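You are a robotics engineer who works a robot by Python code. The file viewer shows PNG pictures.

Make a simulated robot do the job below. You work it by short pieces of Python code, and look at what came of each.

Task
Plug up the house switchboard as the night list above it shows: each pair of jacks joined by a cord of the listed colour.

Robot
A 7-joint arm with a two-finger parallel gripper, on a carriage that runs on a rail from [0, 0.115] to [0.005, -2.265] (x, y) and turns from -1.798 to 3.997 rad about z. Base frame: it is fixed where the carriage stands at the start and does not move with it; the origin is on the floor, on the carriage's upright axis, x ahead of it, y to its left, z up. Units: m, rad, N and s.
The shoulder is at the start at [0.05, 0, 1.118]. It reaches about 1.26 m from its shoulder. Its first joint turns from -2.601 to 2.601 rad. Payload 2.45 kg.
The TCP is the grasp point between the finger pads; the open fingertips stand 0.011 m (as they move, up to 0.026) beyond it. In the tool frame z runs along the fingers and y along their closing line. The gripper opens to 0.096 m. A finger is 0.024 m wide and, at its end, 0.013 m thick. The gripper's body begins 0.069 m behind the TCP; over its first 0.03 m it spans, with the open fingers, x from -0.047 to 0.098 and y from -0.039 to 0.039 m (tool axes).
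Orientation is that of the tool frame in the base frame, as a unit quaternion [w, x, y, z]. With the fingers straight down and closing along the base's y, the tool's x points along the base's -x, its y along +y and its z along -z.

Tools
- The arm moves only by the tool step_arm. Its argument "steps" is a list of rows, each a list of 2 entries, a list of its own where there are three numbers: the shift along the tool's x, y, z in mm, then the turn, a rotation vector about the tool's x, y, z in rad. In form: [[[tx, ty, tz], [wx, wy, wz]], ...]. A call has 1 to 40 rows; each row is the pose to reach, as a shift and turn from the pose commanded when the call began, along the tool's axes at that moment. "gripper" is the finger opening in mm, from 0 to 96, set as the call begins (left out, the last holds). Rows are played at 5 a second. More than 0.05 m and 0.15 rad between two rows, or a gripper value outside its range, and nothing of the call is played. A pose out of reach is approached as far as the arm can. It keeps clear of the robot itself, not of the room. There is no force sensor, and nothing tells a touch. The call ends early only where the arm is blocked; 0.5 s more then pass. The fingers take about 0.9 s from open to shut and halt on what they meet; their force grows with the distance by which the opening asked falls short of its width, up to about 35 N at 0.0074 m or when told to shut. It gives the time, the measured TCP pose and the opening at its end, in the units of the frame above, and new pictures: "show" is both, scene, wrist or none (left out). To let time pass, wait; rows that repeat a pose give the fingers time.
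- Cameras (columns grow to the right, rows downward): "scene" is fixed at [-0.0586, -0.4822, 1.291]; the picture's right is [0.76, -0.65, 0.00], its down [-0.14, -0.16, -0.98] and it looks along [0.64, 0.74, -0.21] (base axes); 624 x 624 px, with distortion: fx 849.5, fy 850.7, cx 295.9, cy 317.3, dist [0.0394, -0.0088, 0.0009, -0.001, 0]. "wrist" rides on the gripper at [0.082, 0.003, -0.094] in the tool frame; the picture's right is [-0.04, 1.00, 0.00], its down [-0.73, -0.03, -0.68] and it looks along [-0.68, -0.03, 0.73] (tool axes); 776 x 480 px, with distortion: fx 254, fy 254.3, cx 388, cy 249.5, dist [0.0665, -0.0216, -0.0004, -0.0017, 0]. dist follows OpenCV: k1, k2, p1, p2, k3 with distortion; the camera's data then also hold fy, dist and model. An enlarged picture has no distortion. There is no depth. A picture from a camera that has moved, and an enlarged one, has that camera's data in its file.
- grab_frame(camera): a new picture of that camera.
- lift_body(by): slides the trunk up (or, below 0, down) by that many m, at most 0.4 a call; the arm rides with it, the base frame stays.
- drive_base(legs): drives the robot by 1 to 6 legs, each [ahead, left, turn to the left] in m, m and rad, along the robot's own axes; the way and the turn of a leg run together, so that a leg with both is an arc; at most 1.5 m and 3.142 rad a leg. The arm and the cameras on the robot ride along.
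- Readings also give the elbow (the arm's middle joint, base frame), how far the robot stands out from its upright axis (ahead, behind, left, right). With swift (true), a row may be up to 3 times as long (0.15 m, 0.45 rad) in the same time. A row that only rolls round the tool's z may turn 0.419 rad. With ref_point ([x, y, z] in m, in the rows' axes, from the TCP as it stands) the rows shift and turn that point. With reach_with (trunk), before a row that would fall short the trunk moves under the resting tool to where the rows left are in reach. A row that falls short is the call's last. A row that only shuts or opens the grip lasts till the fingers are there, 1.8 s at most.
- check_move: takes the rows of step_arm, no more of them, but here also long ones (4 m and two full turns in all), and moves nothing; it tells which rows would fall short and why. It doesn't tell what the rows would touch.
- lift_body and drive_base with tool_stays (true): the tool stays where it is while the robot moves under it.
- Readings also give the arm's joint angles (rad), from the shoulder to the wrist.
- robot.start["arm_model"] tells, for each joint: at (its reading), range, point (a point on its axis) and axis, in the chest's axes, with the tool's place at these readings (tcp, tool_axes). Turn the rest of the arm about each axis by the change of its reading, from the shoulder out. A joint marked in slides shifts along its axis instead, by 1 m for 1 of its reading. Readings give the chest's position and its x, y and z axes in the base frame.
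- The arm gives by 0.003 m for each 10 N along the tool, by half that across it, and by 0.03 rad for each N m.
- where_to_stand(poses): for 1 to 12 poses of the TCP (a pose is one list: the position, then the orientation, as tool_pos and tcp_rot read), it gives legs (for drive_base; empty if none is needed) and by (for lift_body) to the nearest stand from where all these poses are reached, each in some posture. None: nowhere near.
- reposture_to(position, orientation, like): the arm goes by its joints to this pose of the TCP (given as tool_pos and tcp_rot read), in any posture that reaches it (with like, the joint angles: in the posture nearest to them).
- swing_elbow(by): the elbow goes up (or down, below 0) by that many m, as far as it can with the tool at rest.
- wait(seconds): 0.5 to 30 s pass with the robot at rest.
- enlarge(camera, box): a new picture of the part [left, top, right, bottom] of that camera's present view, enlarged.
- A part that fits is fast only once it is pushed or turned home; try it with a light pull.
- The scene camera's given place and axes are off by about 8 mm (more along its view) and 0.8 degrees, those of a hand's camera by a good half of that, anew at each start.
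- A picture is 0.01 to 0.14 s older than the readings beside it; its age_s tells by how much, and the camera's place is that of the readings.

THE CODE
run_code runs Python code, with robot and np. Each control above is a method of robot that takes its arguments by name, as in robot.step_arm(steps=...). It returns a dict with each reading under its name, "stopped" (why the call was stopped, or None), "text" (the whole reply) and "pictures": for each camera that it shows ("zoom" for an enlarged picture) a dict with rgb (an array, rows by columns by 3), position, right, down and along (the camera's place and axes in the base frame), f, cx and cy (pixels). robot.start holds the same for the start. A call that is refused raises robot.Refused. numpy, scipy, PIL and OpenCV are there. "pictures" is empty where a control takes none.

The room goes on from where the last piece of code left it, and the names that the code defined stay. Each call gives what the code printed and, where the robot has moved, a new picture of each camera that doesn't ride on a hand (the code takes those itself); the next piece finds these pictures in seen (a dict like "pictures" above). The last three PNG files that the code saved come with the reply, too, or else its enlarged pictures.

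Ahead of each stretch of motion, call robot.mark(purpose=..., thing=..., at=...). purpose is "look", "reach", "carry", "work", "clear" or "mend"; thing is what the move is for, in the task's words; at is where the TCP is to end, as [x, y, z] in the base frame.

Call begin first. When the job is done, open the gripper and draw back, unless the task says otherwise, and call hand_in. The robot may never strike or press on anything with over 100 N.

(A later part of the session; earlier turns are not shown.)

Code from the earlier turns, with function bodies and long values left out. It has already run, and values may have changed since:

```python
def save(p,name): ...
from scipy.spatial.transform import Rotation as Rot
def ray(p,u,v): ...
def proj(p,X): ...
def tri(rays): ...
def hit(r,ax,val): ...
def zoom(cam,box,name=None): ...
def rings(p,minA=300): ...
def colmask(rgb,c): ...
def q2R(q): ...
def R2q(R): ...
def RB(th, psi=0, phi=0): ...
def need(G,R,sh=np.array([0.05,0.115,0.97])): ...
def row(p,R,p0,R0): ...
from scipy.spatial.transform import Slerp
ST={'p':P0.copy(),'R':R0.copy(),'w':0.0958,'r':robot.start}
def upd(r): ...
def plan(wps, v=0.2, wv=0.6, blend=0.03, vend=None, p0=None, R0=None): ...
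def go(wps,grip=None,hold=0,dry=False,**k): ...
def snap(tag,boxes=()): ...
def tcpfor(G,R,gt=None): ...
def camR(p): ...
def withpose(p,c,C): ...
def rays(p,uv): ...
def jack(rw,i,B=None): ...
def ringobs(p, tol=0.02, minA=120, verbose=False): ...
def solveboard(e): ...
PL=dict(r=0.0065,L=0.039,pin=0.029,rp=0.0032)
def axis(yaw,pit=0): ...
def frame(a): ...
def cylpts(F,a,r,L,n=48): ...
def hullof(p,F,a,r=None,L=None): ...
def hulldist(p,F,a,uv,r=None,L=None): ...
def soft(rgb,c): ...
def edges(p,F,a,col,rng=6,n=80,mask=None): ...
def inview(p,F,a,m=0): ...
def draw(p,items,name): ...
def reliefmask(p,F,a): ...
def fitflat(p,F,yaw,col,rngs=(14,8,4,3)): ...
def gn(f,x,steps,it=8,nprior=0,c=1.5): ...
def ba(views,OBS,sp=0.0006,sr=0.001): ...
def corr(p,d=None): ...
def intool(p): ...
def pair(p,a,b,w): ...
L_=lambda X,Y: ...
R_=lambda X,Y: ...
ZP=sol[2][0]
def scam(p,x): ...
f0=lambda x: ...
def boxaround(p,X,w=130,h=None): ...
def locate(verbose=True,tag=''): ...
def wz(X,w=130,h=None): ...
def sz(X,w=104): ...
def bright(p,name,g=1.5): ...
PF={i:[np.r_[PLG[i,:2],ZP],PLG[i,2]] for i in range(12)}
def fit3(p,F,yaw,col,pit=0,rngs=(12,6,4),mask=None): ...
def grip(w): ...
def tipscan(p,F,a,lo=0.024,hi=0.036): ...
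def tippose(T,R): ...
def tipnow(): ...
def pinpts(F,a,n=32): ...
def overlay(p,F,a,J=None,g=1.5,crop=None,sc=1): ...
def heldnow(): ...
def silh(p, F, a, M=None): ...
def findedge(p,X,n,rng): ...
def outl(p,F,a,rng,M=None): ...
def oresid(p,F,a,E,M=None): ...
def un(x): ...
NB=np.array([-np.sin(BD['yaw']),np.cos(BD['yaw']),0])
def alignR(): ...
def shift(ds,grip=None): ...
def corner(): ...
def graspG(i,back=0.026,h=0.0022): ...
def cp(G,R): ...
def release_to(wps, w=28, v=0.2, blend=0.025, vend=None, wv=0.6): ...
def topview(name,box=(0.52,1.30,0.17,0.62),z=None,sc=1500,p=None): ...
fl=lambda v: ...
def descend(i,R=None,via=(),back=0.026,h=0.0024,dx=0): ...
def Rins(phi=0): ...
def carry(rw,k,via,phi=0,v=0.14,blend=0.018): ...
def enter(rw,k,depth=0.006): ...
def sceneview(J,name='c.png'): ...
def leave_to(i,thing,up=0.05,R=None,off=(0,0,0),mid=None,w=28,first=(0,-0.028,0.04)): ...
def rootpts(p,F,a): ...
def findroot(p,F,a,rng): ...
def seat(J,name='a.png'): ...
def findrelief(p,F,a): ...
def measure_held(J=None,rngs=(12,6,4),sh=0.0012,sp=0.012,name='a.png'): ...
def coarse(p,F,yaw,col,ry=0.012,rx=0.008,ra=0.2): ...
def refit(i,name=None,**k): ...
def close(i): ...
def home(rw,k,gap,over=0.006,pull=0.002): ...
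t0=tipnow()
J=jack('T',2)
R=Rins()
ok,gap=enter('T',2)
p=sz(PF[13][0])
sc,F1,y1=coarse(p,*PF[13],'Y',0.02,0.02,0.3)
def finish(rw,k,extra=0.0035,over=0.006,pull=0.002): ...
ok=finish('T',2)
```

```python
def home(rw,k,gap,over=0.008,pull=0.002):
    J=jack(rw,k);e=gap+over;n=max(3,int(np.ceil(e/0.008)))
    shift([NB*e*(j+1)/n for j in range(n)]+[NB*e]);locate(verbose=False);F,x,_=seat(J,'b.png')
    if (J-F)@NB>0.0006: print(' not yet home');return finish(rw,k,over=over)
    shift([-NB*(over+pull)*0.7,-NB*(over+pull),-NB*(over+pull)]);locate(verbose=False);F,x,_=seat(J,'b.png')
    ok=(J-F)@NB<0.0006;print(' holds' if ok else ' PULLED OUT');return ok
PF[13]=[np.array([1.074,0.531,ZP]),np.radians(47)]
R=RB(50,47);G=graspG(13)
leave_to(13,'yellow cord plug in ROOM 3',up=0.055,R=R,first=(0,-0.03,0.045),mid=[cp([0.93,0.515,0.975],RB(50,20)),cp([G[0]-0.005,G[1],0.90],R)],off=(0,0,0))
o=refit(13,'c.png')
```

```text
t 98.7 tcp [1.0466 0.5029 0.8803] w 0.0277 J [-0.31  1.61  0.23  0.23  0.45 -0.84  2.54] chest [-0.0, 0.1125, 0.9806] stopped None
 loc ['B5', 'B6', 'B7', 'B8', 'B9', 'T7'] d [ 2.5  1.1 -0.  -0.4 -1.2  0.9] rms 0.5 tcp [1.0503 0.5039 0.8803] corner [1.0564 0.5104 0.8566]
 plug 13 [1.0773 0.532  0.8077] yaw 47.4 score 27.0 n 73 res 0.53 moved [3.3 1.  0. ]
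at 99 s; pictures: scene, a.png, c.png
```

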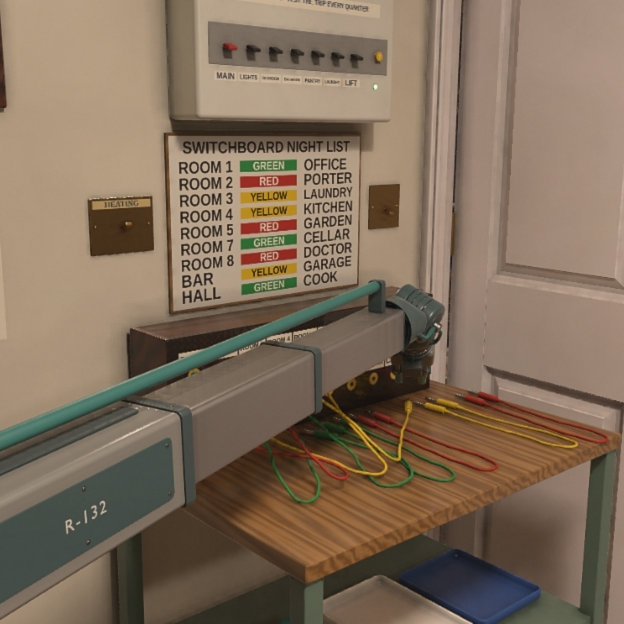

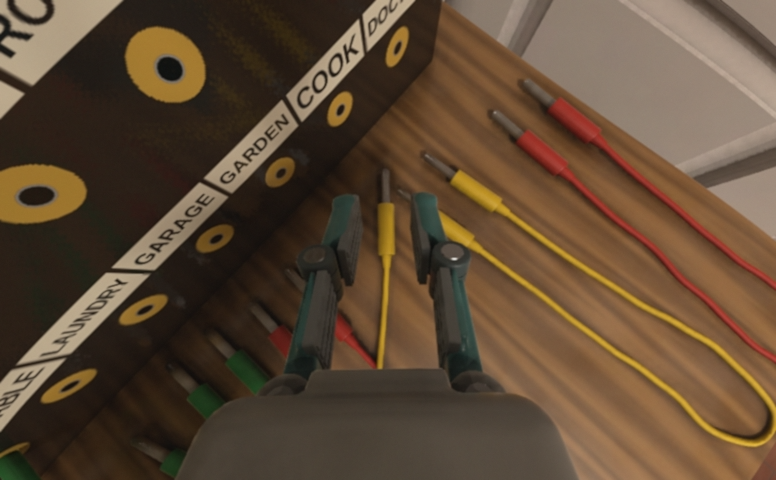

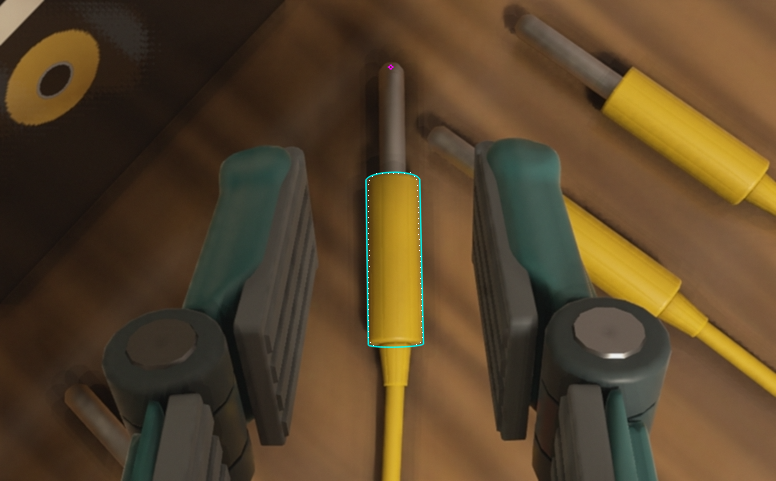

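```python
descend(13,h=0.0012,via=[(0,0,0.016)]);close(13);bright(wz(corner(),300),'c.png',1.2)
assert 0.012<ST['w']<0.0135
t0=tipnow();J=jack('B',5);R=Rins()
carry('B',5,[tippose(t0+[-0.012,-0.004,0.04],ST['R']),tippose(J-NB*0.032+[0.004,0,0],R)],blend=0.018,v=0.15)
topview('b.png',box=(0.62,1.30,0.25,0.62))
```

```text
t 100.2 tcp [1.0473 0.5074 0.8268] w 0.0277 J [-0.31  1.56  0.23  0.23  0.47 -0.79  2.52] chest [0.0001, 0.1125, 0.9806] stopped None
  err mm [-4.7138 -0.5687  0.6612] rot [ 0.0002  0.0021 -0.0035] rows 5
 loc ['B5', 'B6', 'B7', 'B8'] d [ 2.5  0.6 -0.8 -0.  -0.3 -0.2] rms 0.49 tcp [1.0519 0.508  0.8268] corner [1.058  0.5144 0.8031]
 corner-want [-0.1  0.   0.7]
t 100.9 tcp [1.0473 0.5073 0.8267] w 0.0128 J [-0.31  1.56  0.23  0.23  0.47 -0.79  2.52] chest [0.0001, 0.1125, 0.9806] stopped None
 F in hand [ 8.3 -0.6 38.7] [0.6428 0.     0.766 ]
t 103.7 tcp [0.9246 0.51   0.8696] w 0.0128 J [-0.26  1.6   0.22  0.22  0.86 -1.4   1.76] chest [0.0001, 0.1126, 0.9806] stopped None
  err mm [-4.0398 -1.7612  0.6396] rot [0.0009 0.0021 0.0076] rows 12
 loc ['B2', 'B3', 'B4', 'B5', 'B6', 'B7', 'B8'] d [ 1.6  1.8 -0.2  0.6 -1.1 -0.8] rms 0.38 tcp [0.9265 0.5115 0.8697] corner [0.9259 0.5204 0.846 ]
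 held d [-0.1  0.2 -0.4  4.9 -0.4] {'tip': (5, 0.1), 'pin': (15, 0.2), 'front': (7, 0.3), 'side': (6, 0.2)} relief 3 root 0.37 0.0 F [ 8.1 -0.5 39.2] a [0.6425 0.0049 0.7663]
 tip-J mm [ -2.27 -10.04   0.54] axis [-0.0023  1.      0.004 ]
at 104 s; pictures: scene, c.png, a.png, b.png
```

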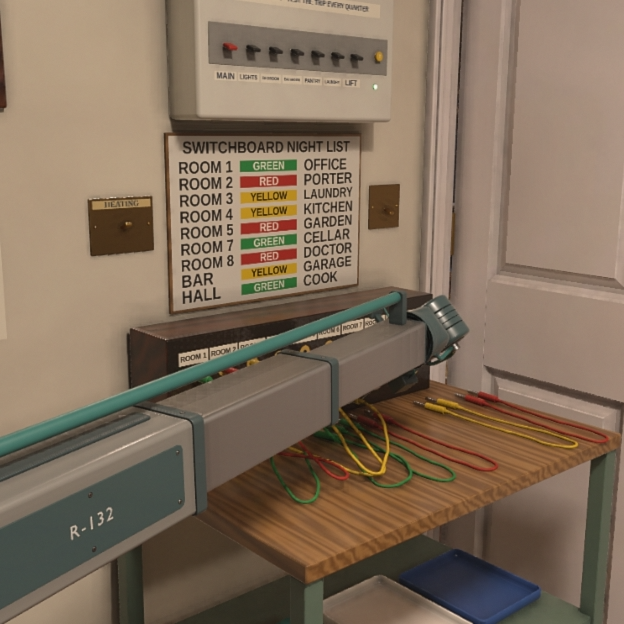

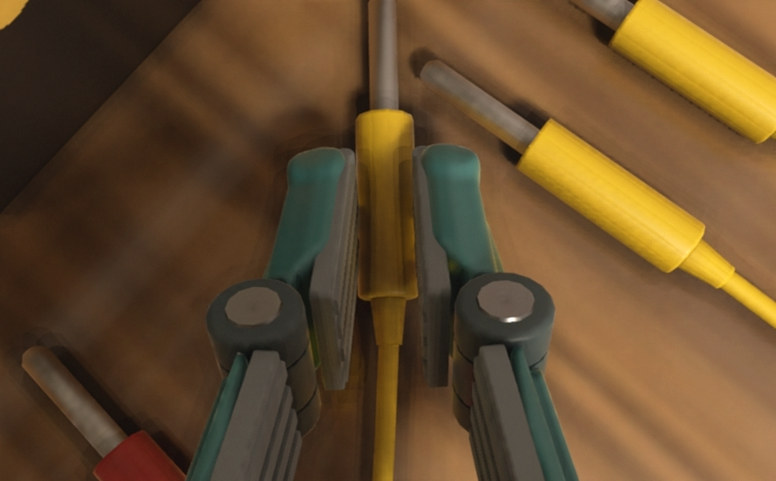

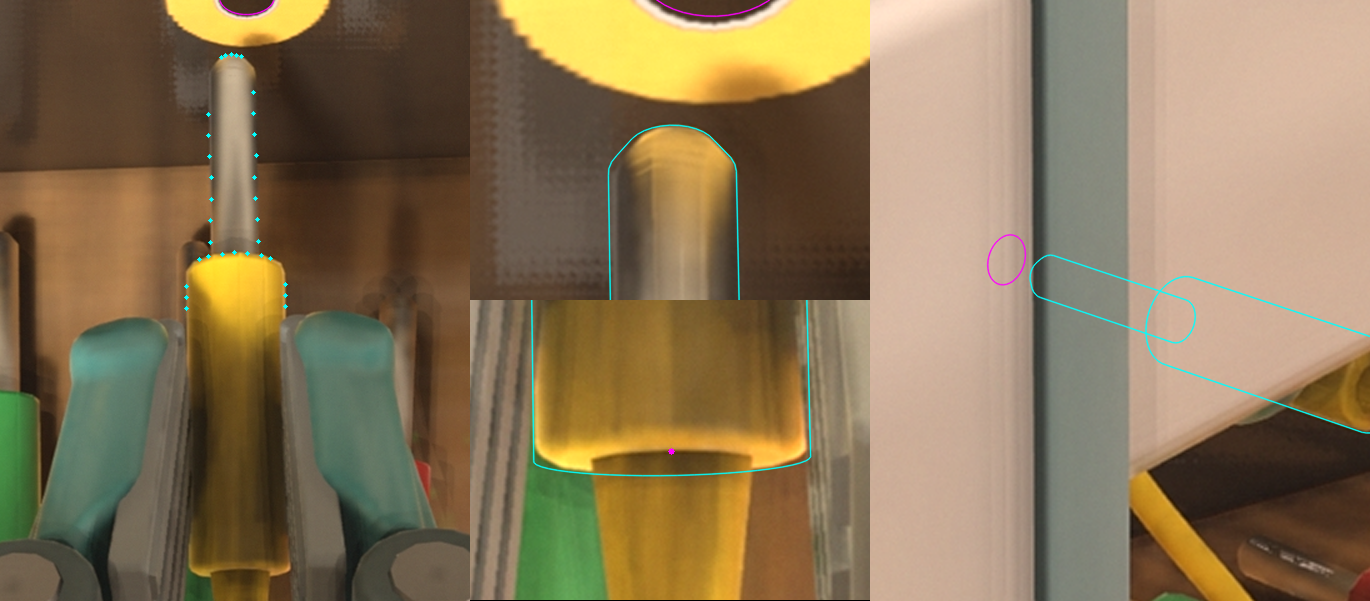

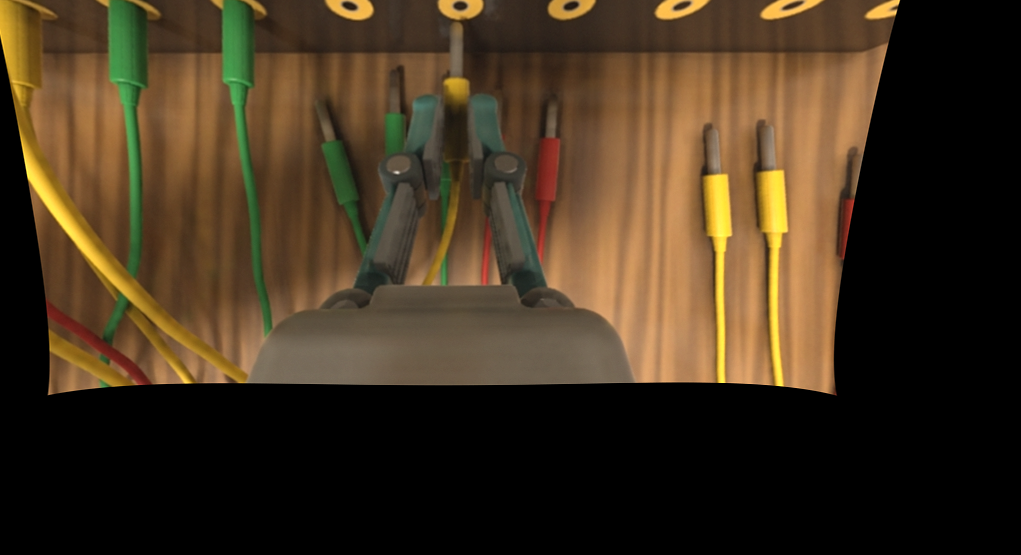

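```python
ok,gap=enter('B',5)
if ok and home('B',5,gap):
    R=RB(50,4.5);G=graspG(10)
    leave_to(10,'yellow cord plug in LAUNDRY',up=0.055,R=R,first=(0,-0.03,0.028),mid=[cp([G[0]+0.010,G[1]-0.004,0.874],R)],off=(0.012,-0.004,0),w=24)
    topview('b.png',box=(0.62,1.30,0.25,0.62));o=refit(10,'c.png')
```

```text
t 104.9 tcp [0.9281 0.5249 0.8698] w 0.0128 J [-0.28  1.6   0.23  0.23  0.85 -1.4   1.78] chest [-0.0, 0.1125, 0.9806] stopped None
 loc ['B2', 'B3', 'B4', 'B5', 'B6', 'B7', 'B8'] d [ 0.1  0.8 -0.6  0.1 -1.9  1.3] rms 0.47 tcp [0.929  0.5265 0.8701] corner [0.9282 0.5352 0.8463]
 body front - J mm [  0.37 -24.28   0.51] slip in hand [ 0.23 -0.02] res 0.85
 entered 0.024280647354303644
t 106.2 tcp [0.9274 0.5497 0.87  ] w 0.0128 J [-0.3   1.6   0.23  0.23  0.83 -1.37  1.8 ] chest [-0.0006, 0.1095, 0.9815] stopped None
 body front - J mm [ 0.16 -0.48  0.71] slip in hand [-0.14  0.56] res 0.64
t 106.9 tcp [0.9273 0.5496 0.8696] w 0.0128 J [-0.3   1.6   0.23  0.23  0.84 -1.37  1.8 ] chest [0.0003, 0.112, 0.9801] stopped None
 body front - J mm [0.16 0.02 0.51] slip in hand [-0.16 -0.08] res 0.24
 holds
t 109.3 tcp [0.9601 0.4879 0.8809] w 0.0246 J [-0.23  1.61  0.23  0.23  0.84 -1.37  1.81] chest [0.0004, 0.112, 0.9801] stopped None
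 loc ['B3', 'B4', 'B6', 'B7', 'B8', 'B9'] d [ 0.5  1.8 -0.8  0.4 -0.5  2.1] rms 0.43 tcp [0.961  0.4903 0.8824] corner [0.9611 0.4992 0.8587]
 plug 10 [0.9502 0.5294 0.8077] yaw 4.4 score 27.0 n 72 res 0.81 moved [0.4 0.  0. ]
at 109 s; pictures: scene, a.png, b.png, c.png
```

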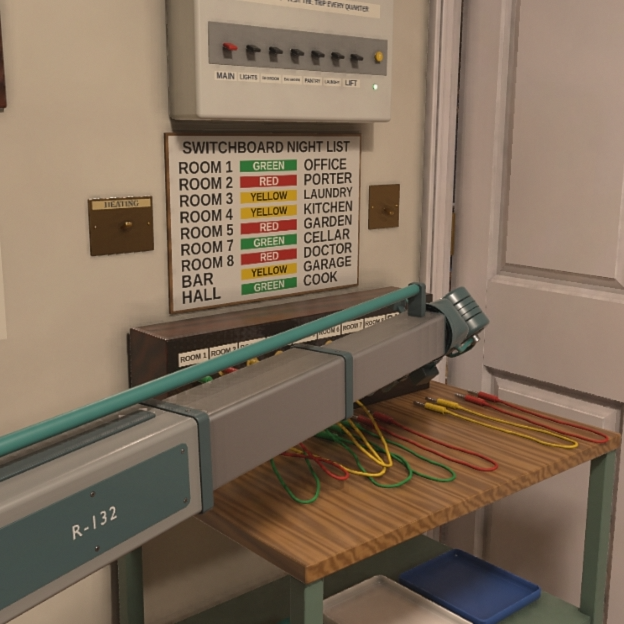

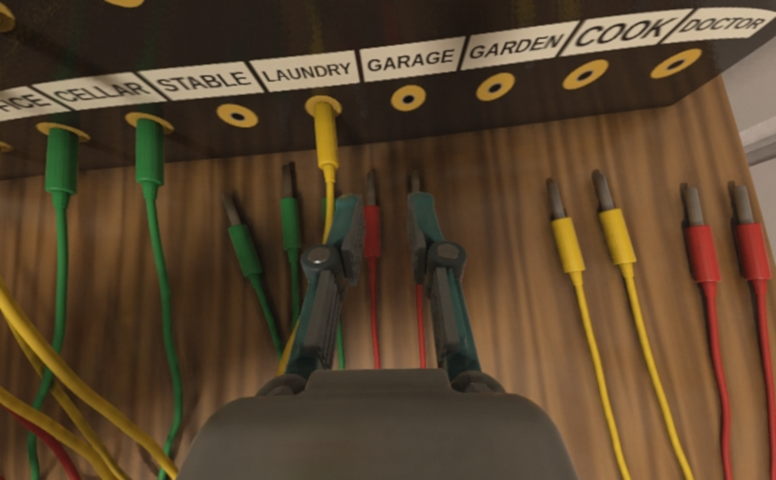

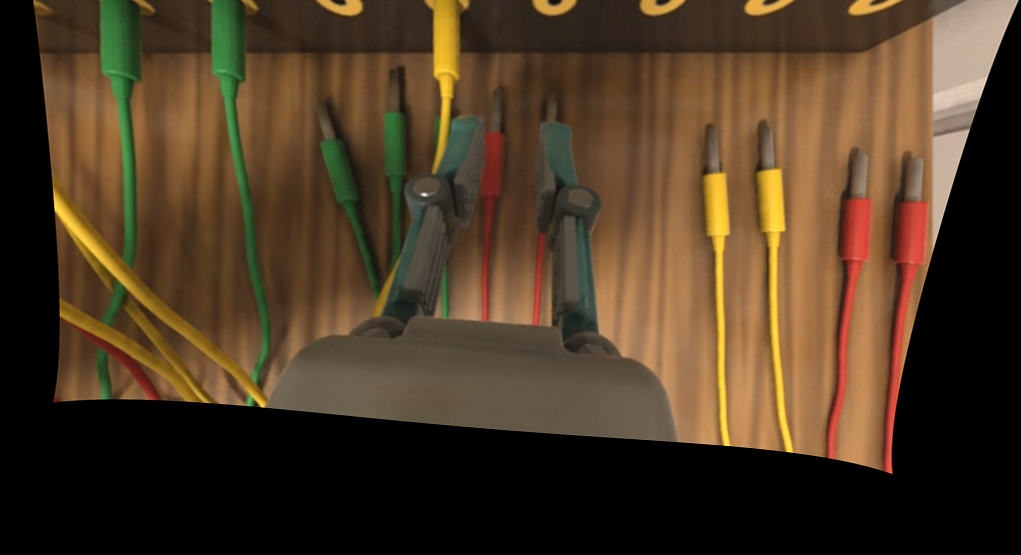

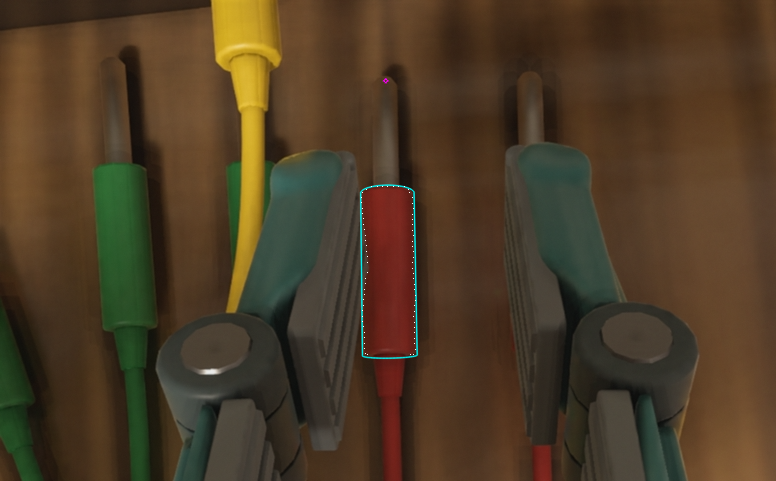

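```python
descend(10,h=0.0012,via=[(0.011,-0.002,0.018),(0.0005,0,0.015)],dx=0.0008);bright(wz(corner(),300),'c.png',1.2)
```

```text
t 110.6 tcp [0.9449 0.4925 0.8269] w 0.0246 J [-0.24  1.55  0.22  0.22  0.85 -1.32  1.76] chest [0.0004, 0.112, 0.9801] stopped None
  err mm [-3.9904 -2.0913  0.7612] rot [-0.0004  0.001  -0.0019] rows 5
 loc ['B4', 'B6'] d [ 1.2  0.4 -1.7 -0.4 -0.8 -0.1] rms 0.28 tcp [0.9482 0.4937 0.8266] corner [0.9483 0.5025 0.8028]
 corner-want [-0.6 -0.9  0.4]
at 111 s; pictures: scene, c.png
```

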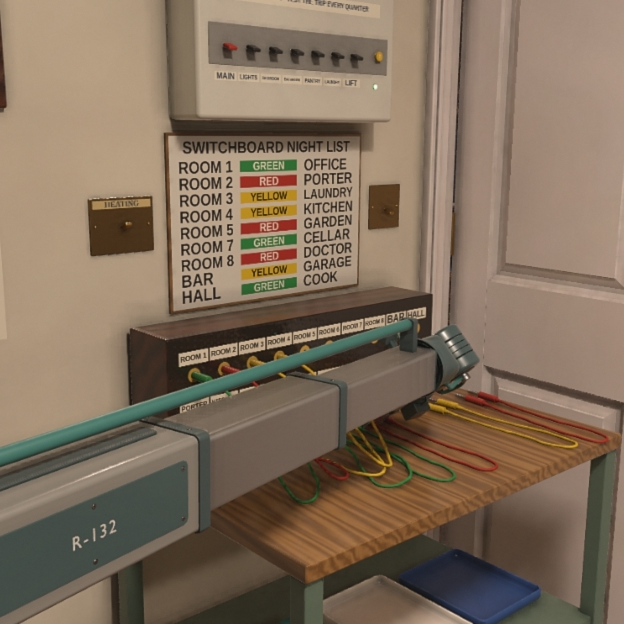

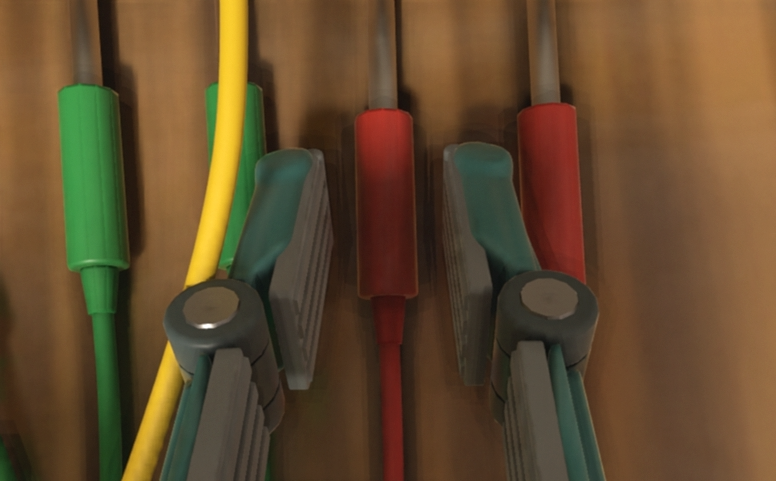

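```python
close(10);assert 0.012<ST['w']<0.0135
t0=tipnow();J=jack('B',7);R=Rins()
carry('B',7,[tippose(t0+[0.004,-0.002,0.04],ST['R']),tippose(J-NB*0.03+[-0.004,0,0.002],R)],blend=0.018,v=0.15)
topview('b.png',box=(0.62,1.30,0.25,0.62))
```

```text
t 111.8 tcp [0.9458 0.4924 0.826 ] w 0.0126 J [-0.24  1.55  0.22  0.22  0.85 -1.32  1.76] chest [0.0002, 0.112, 0.9801] stopped None
 F in hand [ 8.7 -0.6 39.4] [0.6405 0.     0.768 ]
t 113.9 tcp [1.0397 0.5102 0.8688] w 0.0126 J [-0.23  1.6   0.28  0.28  0.85 -1.41  1.74] chest [0.0004, 0.112, 0.9801] stopped None
  err mm [-1.1859 -0.8856 -0.1476] rot [-0.0059 -0.0008 -0.0063] rows 8
 loc ['B4', 'B6', 'B7', 'B8', 'B9'] d [ 0.1  1.3 -0.8  0.2 -0.  -0.5] rms 0.32 tcp [1.0407 0.5116 0.8683] corner [1.0401 0.5204 0.8446]
 held d [-0.1 -0.1 -0.3  2.2  4.2] {'tip': (5, 0.2), 'pin': (10, 0.2), 'front': (7, 0.3), 'side': (6, 0.6)} relief 3 root 0.33 0.0 F [ 8.5 -0.6 39.4] a [0.6437 0.0022 0.7653]
 tip-J mm [ 0.02 -9.72 -1.  ] axis [ 0.0031  1.     -0.0002]
at 114 s; pictures: scene, a.png, b.png
```

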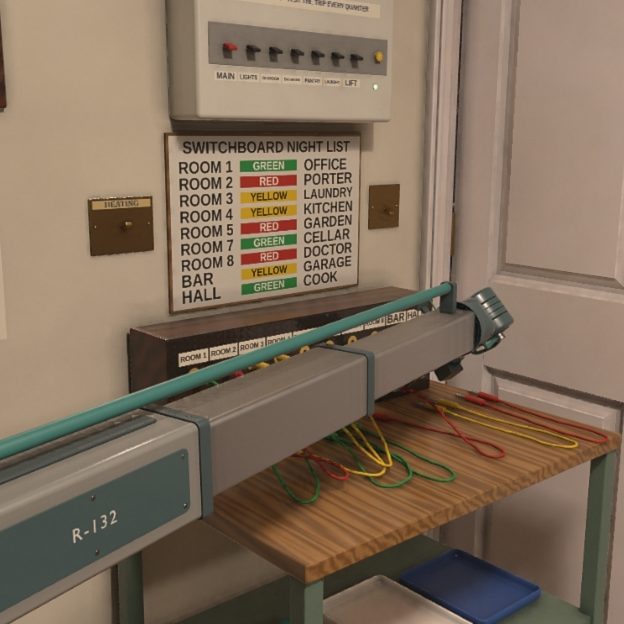

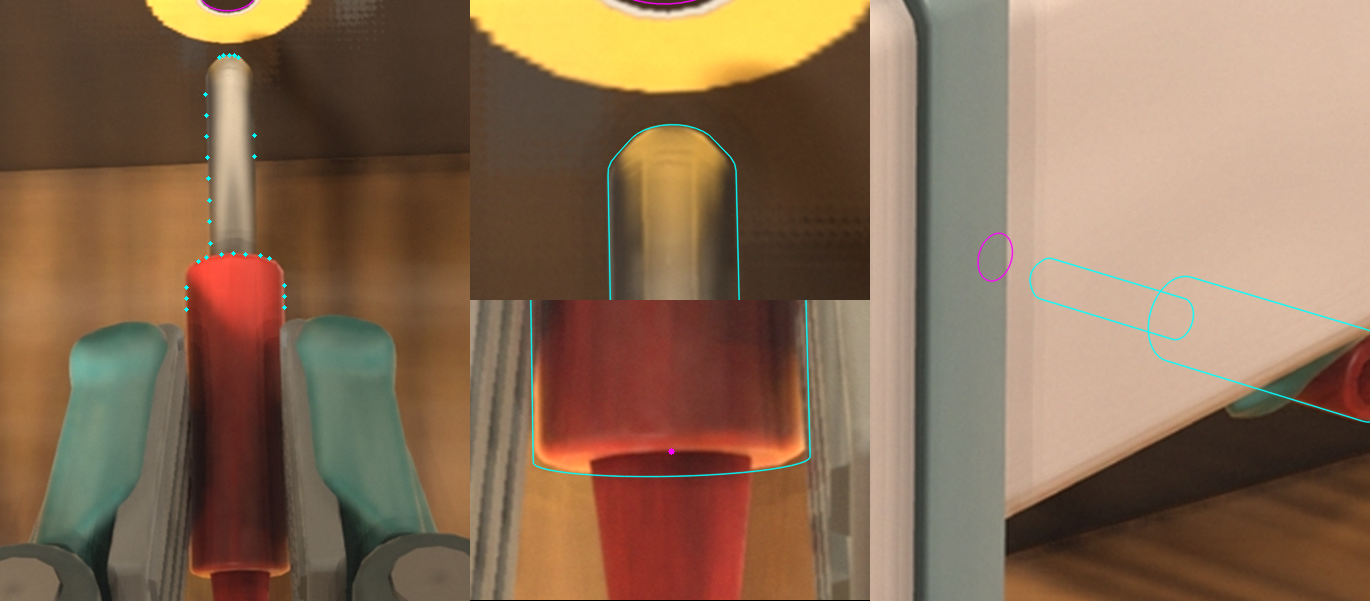

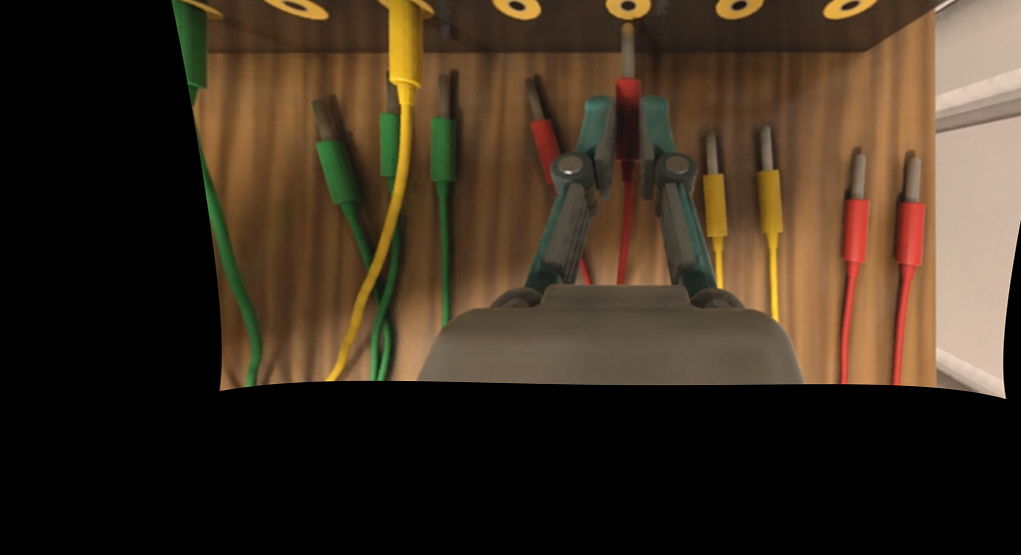

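```python
ok,gap=enter('B',7)
if ok: ok=home('B',7,gap)
topview('c.png',box=(0.62,1.30,0.25,0.62))
```

```text
t 115.3 tcp [1.039  0.5244 0.8686] w 0.0126 J [-0.25  1.6   0.28  0.28  0.86 -1.4   1.75] chest [0.0002, 0.1119, 0.9801] stopped None
 loc ['B4', 'B5', 'B6', 'B7', 'B8', 'B9'] d [ 1.2  0.9 -0.6  0.2  0.3 -0.8] rms 0.31 tcp [1.0411 0.5259 0.8693] corner [1.0405 0.5347 0.8456]
 body front - J mm [  0.41 -24.47   0.19] slip in hand [ 0.11 -0.02] res 0.61
 entered 0.024472538948609717
t 116.6 tcp [1.0396 0.5486 0.8703] w 0.0126 J [-0.27  1.6   0.28  0.28  0.84 -1.39  1.77] chest [-0.0, 0.1113, 0.9815] stopped None
 body front - J mm [ 0.39 -0.68  0.16] slip in hand [0.02 0.97] res 0.82
 not yet home
t 117.1 tcp [1.0396 0.5486 0.8704] w 0.0126 J [-0.27  1.6   0.28  0.28  0.84 -1.39  1.77] chest [-0.0001, 0.1108, 0.9815] stopped None
 body front - J mm [0.26 0.04 0.14] slip in hand [-0.13 -0.06] res 0.45
t 117.9 tcp [1.0395 0.5484 0.8699] w 0.0126 J [-0.27  1.6   0.28  0.28  0.85 -1.39  1.77] chest [0.0004, 0.1106, 0.9803] stopped None
 body front - J mm [0.24 0.09 0.01] slip in hand [-0.1  -0.02] res 0.41
 holds
at 118 s; pictures: scene, b.png, c.png
```

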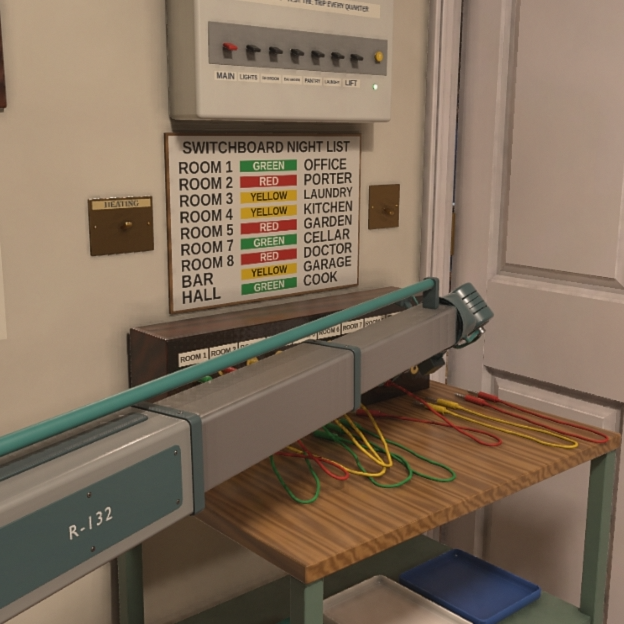

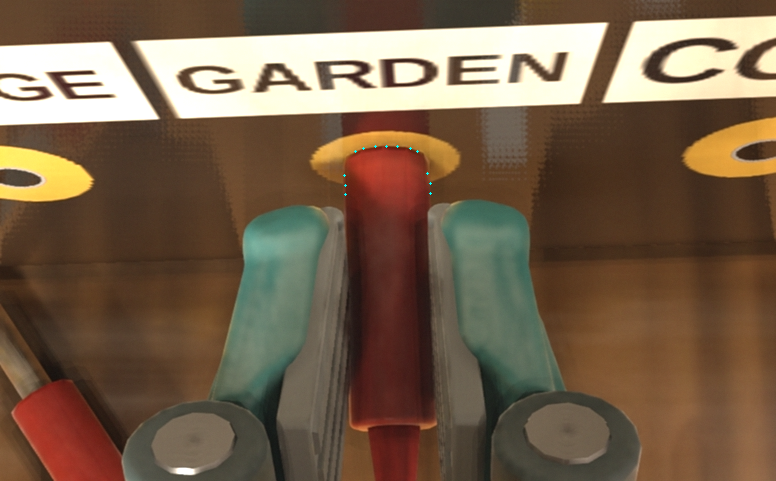

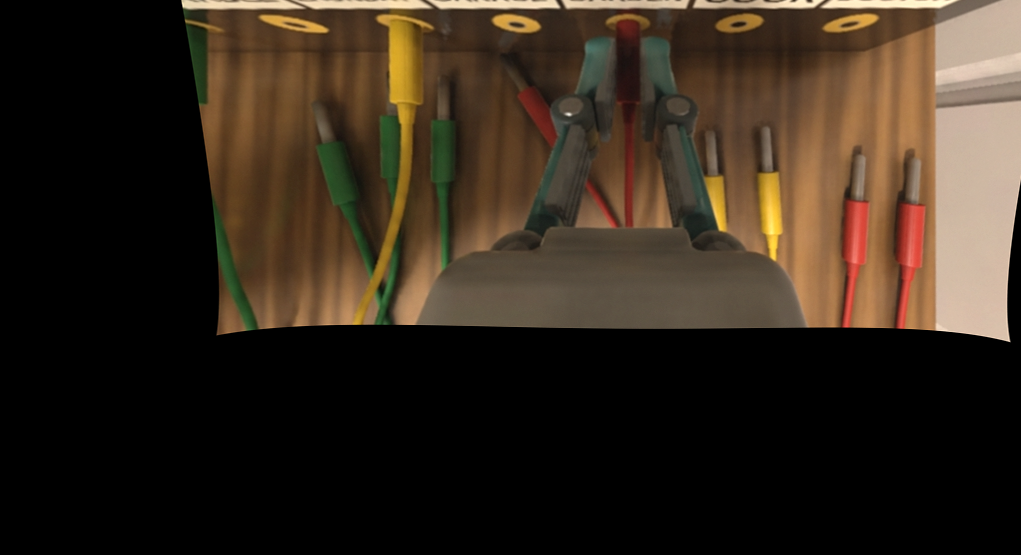

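```python
def home(rw,k,gap,over=0.008,pull=0.002):
    J=jack(rw,k);e=gap+over;n=max(3,int(np.ceil(e/0.008)))
    shift([NB*e*(j+1)/n for j in range(n)]+[NB*e]*2);locate(verbose=False);F,x,_=seat(J,'b.png')
    if (J-F)@NB>0.0006: print(' not yet home');return finish(rw,k,over=over)
    shift([-NB*(over+pull)*0.7,-NB*(over+pull),-NB*(over+pull)]);locate(verbose=False);F,x,_=seat(J,'b.png')
    ok=(J-F)@NB<0.0006;print(' holds' if ok else ' PULLED OUT');return ok
PF[11]=[np.array([0.972,0.557,ZP]),np.radians(-31)]
o=refit(11,ry=0.008);R=RB(50,-23);G=graspG(11)
leave_to(11,'red cord plug in GARDEN',up=0.055,R=R,first=(0,-0.032,0.028),mid=[cp([G[0]+0.004,G[1]-0.014,0.875],R)],off=(-0.004,-0.014,0),w=28)
topview('b.png',box=(0.62,1.30,0.25,0.62));o=refit(11,'c.png');print('tip',PF[11][0]+axis(PF[11][1])*PL['pin'])
```

```text
plug 11 [0.972  0.5582 0.8077] yaw -33.7 score 23.9 n 56 res 0.39 moved [0.  1.2 0. ]
t 120.7 tcp [0.9851 0.5117 0.8831] w 0.0285 J [-0.24  1.61  0.29  0.29  0.88 -1.72  1.5 ] chest [0.0004, 0.1106, 0.9803] stopped None
 loc ['B3', 'B4', 'B6', 'B7', 'B8', 'B9', 'T6'] d [ 0.4  0.6 -1.2 -0.6 -0.2 -0.8] rms 0.49 tcp [0.9866 0.5139 0.8829] corner [0.9825 0.5219 0.8593]
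 plug 11 [0.9719 0.5581 0.8077] yaw -33.4 score 27.0 n 72 res 0.51 moved [-0.2 -0.1  0. ]
tip [0.9558 0.5824 0.8077]
at 121 s; pictures: scene, a.png, b.png, c.png
```

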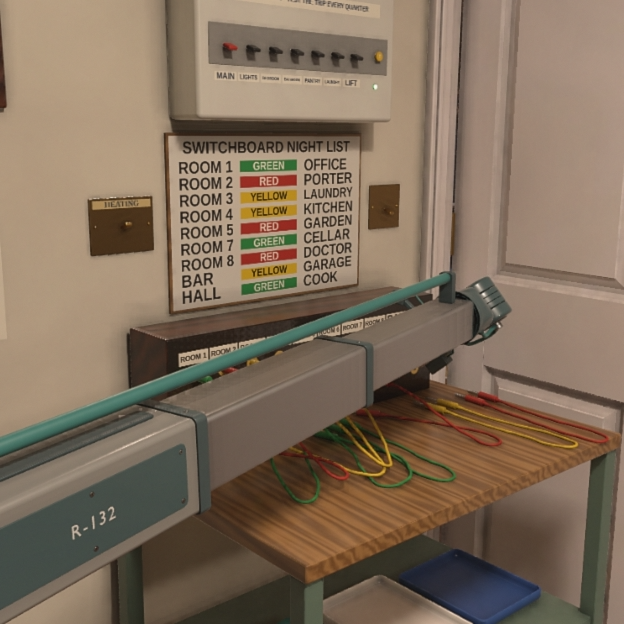

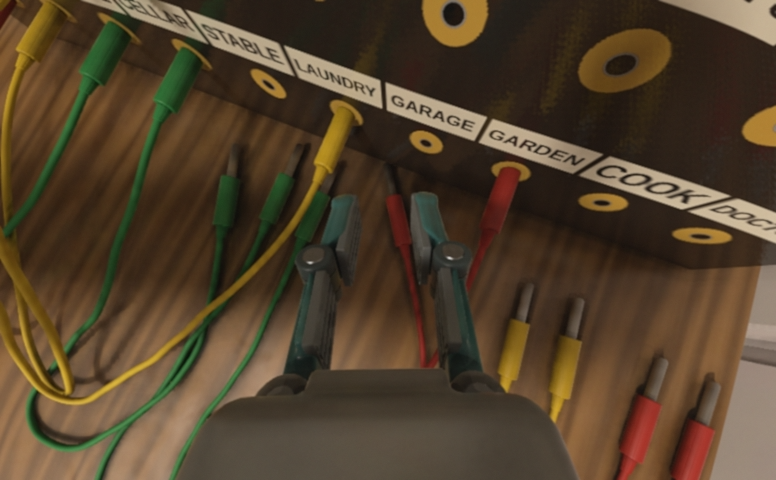

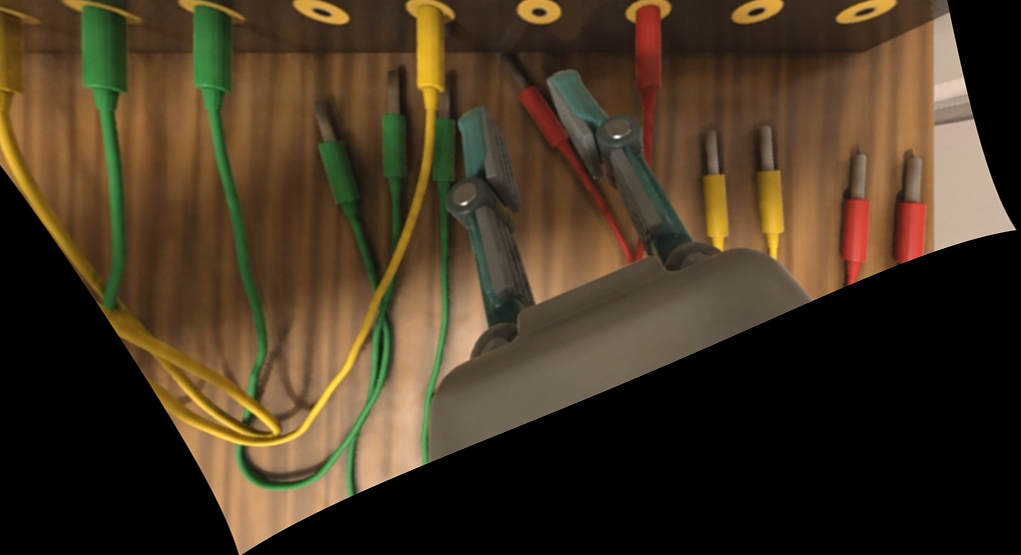

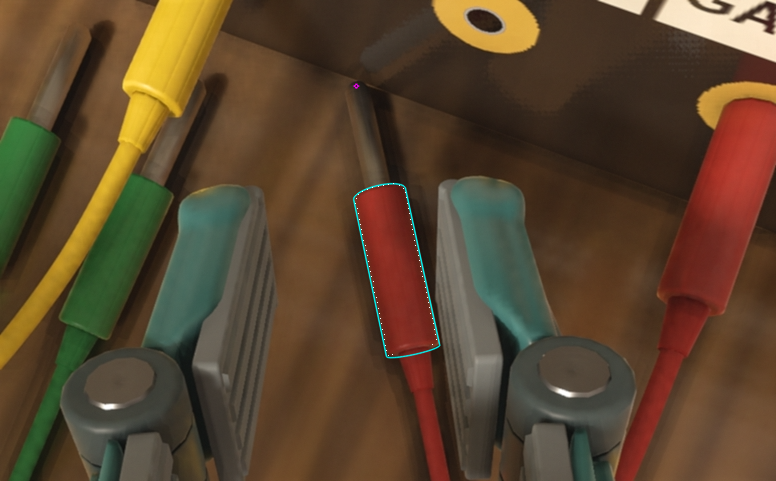

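```python
R=RB(50,-27);G=graspG(11,0.027,0.0012)+np.array([-0.003,-0.0015,0])
robot.mark(purpose='reach',thing='red cord plug',at=fl(cp(G,R)[0]))
r=go([cp(G+[0.0,-0.005,0.017],R),cp(G,R)],v=0.1,vend=0.12,blend=0.008)
if r: locate();print((corner()-G)*1000);bright(wz(corner(),300),'c.png',1.2)
```

```text
t 122.0 tcp [0.9859 0.5247 0.8257] w 0.0285 J [-0.26  1.56  0.29  0.29  0.86 -1.72  1.42] chest [0.0003, 0.1105, 0.9804] stopped None
  err mm [-2.3485 -1.7767 -0.4388] rot [ 0.0012  0.0003 -0.0049] rows 5
 loc ['B6', 'B7'] d [ 1.5  0.  -0.6 -0.1 -0.1 -0.6] rms 0.35 tcp [0.9876 0.5254 0.8267] corner [0.9831 0.5331 0.803 ]
[-0.57   -0.9618  0.5824]
at 122 s; pictures: scene, c.png
```

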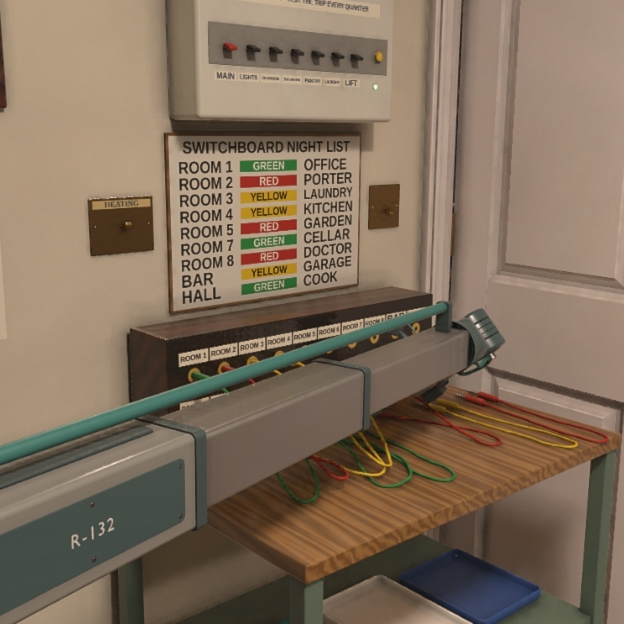

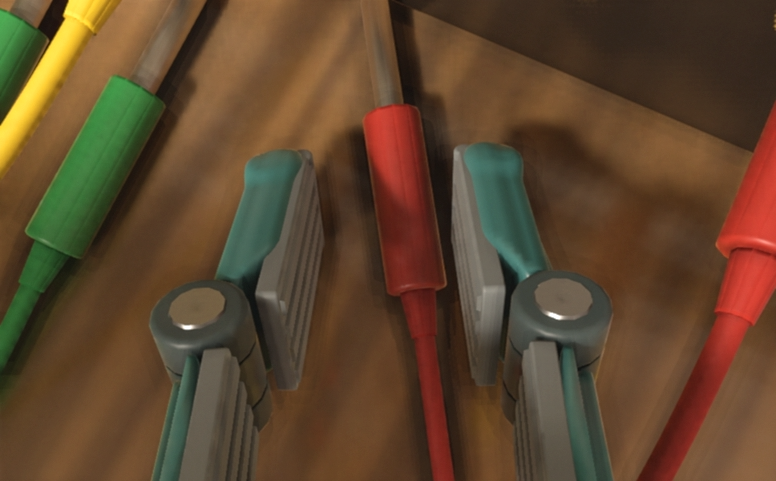

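```python
close(11);assert 0.012<ST['w']<0.0135
t0=tipnow();J=jack('T',4);R=Rins();Rm=Slerp([0,1],Rot.from_matrix([ST['R'],R]))(0.6).as_matrix()
carry('T',4,[tippose(t0+[0.004,-0.02,0.025],ST['R']),tippose([0.962,0.555,0.905],Rm),tippose(J-NB*0.028+[0.006,0,0],R)],blend=0.016,v=0.15)
topview('b.png',box=(0.62,1.30,0.25,0.62))
```

```text
t 123.0 tcp [0.9854 0.5249 0.8257] w 0.0129 J [-0.26  1.56  0.29  0.29  0.86 -1.72  1.42] chest [0.0001, 0.1104, 0.9803] stopped None
 F in hand [ 9.  -0.6 39.1] [0.6436 0.     0.7654]
t 125.5 tcp [0.8728 0.5084 0.9458] w 0.0129 J [-0.27  1.69  0.2   0.2   0.83 -1.45  1.84] chest [0.0005, 0.1106, 0.9803] stopped None
  err mm [ 0.2818 -2.5339 -1.1976] rot [-0.0031  0.0032  0.0019] rows 10
 loc ['B0', 'B3', 'B6', 'B7', 'T1', 'T4', 'T5', 'T6'] d [ 1.4  0.5 -0.9 -0.4 -1.4  0.8] rms 0.51 tcp [0.8741 0.5095 0.9461] corner [0.8735 0.5182 0.9223]
 held d [-0.1  0.7 -0.5 -5.9  2. ] {'tip': (5, 0.2), 'pin': (16, 0.2), 'front': (7, 0.3), 'side': (6, 0.2)} relief 3 root 0.36 -0.0 F [ 9.1 -0.8 39.9] a [ 0.6451 -0.0059  0.7641]
 tip-J mm [  1.23 -10.77  -1.51] axis [-0.0074  1.     -0.0011]
at 126 s; pictures: scene, a.png, b.png
```

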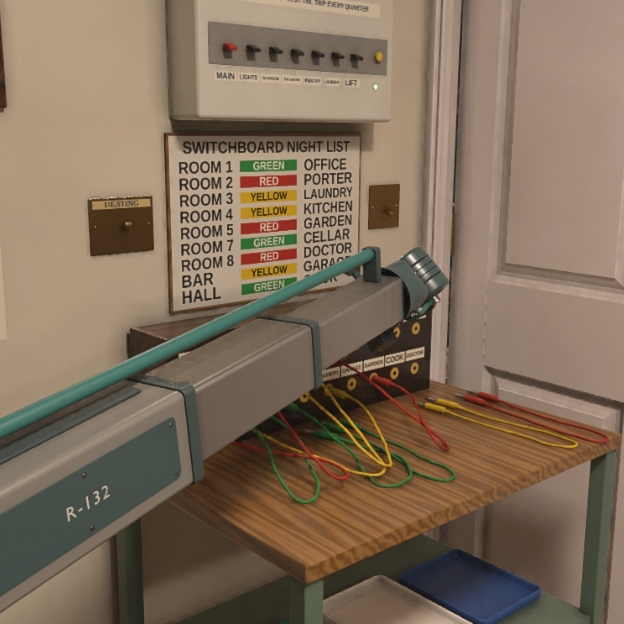

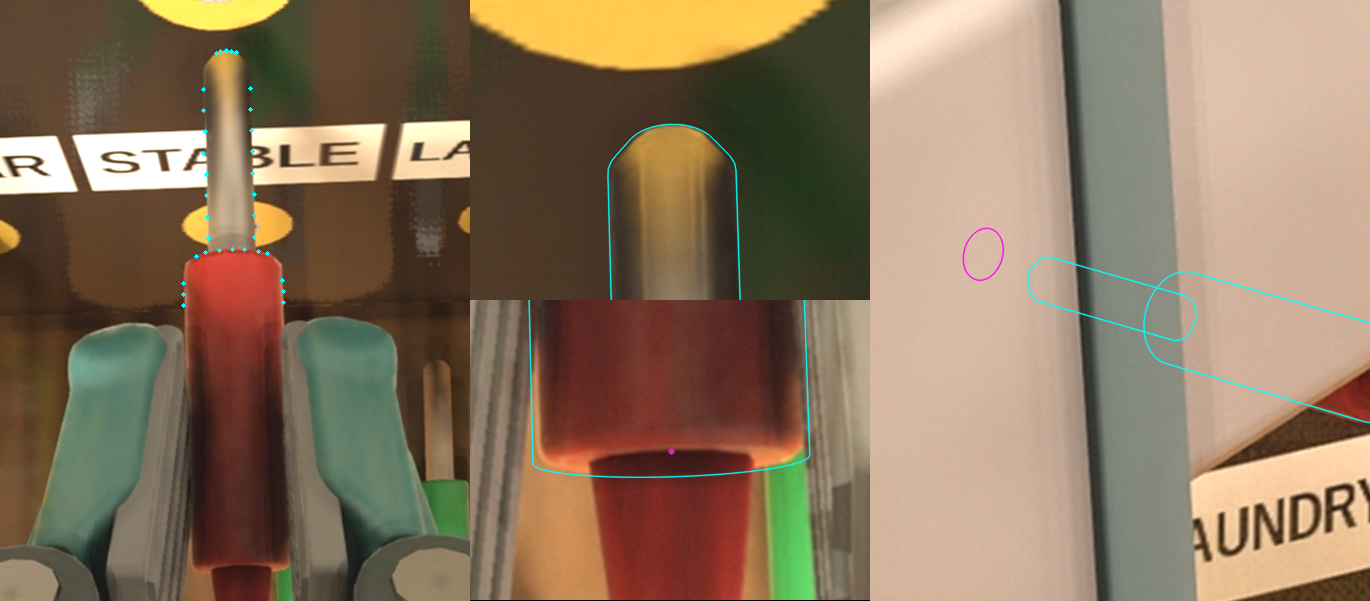

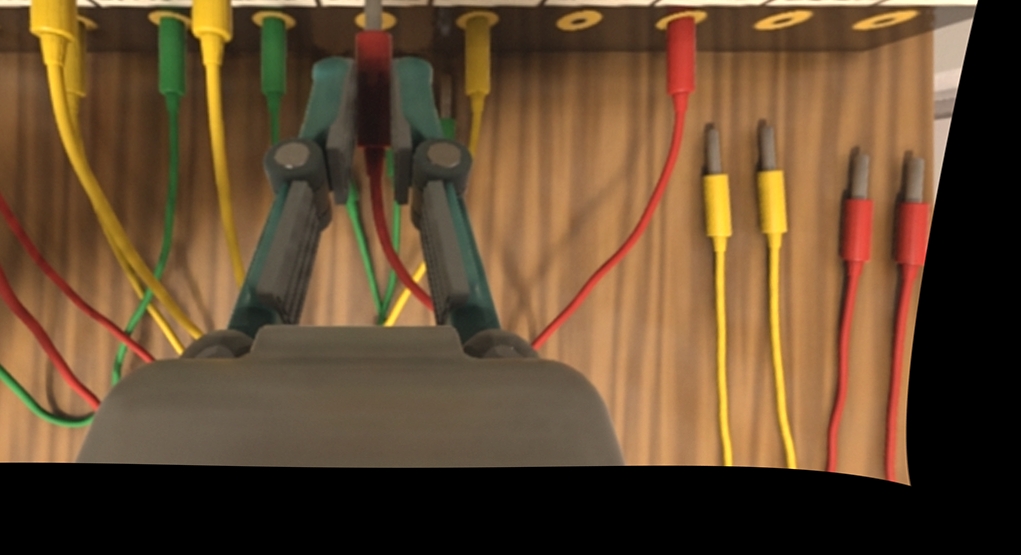

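```python
ok,gap=enter('T',4)
if ok and home('T',4,gap):
    R=RB(50,6);G=graspG(14)
    leave_to(14,'red cord plug in ROOM 5',up=0.055,R=R,first=(0,-0.03,0.04),mid=[cp([1.03,0.505,0.96],R),cp([G[0]-0.002,G[1]+0.008,0.90],R)],off=(0,0.006,0),w=28)
    topview('b.png',box=(0.82,1.30,0.25,0.62));o=refit(14,'c.png')
```

```text
t 126.9 tcp [0.8713 0.5256 0.9477] w 0.0129 J [-0.3   1.7   0.2   0.2   0.83 -1.43  1.86] chest [0.0005, 0.1106, 0.9803] stopped None
 loc ['B0', 'B3', 'B6', 'B7', 'T1', 'T4', 'T5', 'T6'] d [-0.4  1.5 -0.   0.4 -1.  -1. ] rms 0.62 tcp [0.8728 0.5283 0.9479] corner [0.8722 0.537  0.9241]
 body front - J mm [  0.5  -21.12   0.34] slip in hand [ 0.21 -0.05] res 0.59
 entered 0.021124178281029186
t 128.2 tcp [0.8714 0.5481 0.9483] w 0.0129 J [-0.32  1.7   0.21  0.21  0.81 -1.41  1.88] chest [-0.0002, 0.1109, 0.98] stopped None
 body front - J mm [ 0.01 -0.03  0.29] slip in hand [ 0.04 -0.06] res 0.41
t 129.1 tcp [0.8715 0.548  0.9478] w 0.0129 J [-0.32  1.7   0.2   0.2   0.82 -1.41  1.88] chest [0.0, 0.1129, 0.9797] stopped None
 body front - J mm [ 0.03 -0.03  0.26] slip in hand [ 0.05 -0.02] res 0.35
 holds
t 132.6 tcp [1.095  0.4711 0.8804] w 0.0274 J [-0.19  1.61  0.29  0.29  0.85 -1.38  1.79] chest [0.0, 0.1125, 0.9797] stopped None
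 loc ['B4', 'B6', 'B7', 'B8', 'B9'] d [ 1.5  1.  -0.6  0.2 -1.   0.1] rms 0.28 tcp [1.0965 0.472  0.8805] corner [1.0968 0.4809 0.8568]
 plug 14 [1.0948 0.5032 0.8077] yaw -3.9 score 27.0 n 72 res 0.54 moved [0.3 0.4 0. ]
at 133 s; pictures: scene, a.png, b.png, c.png
```

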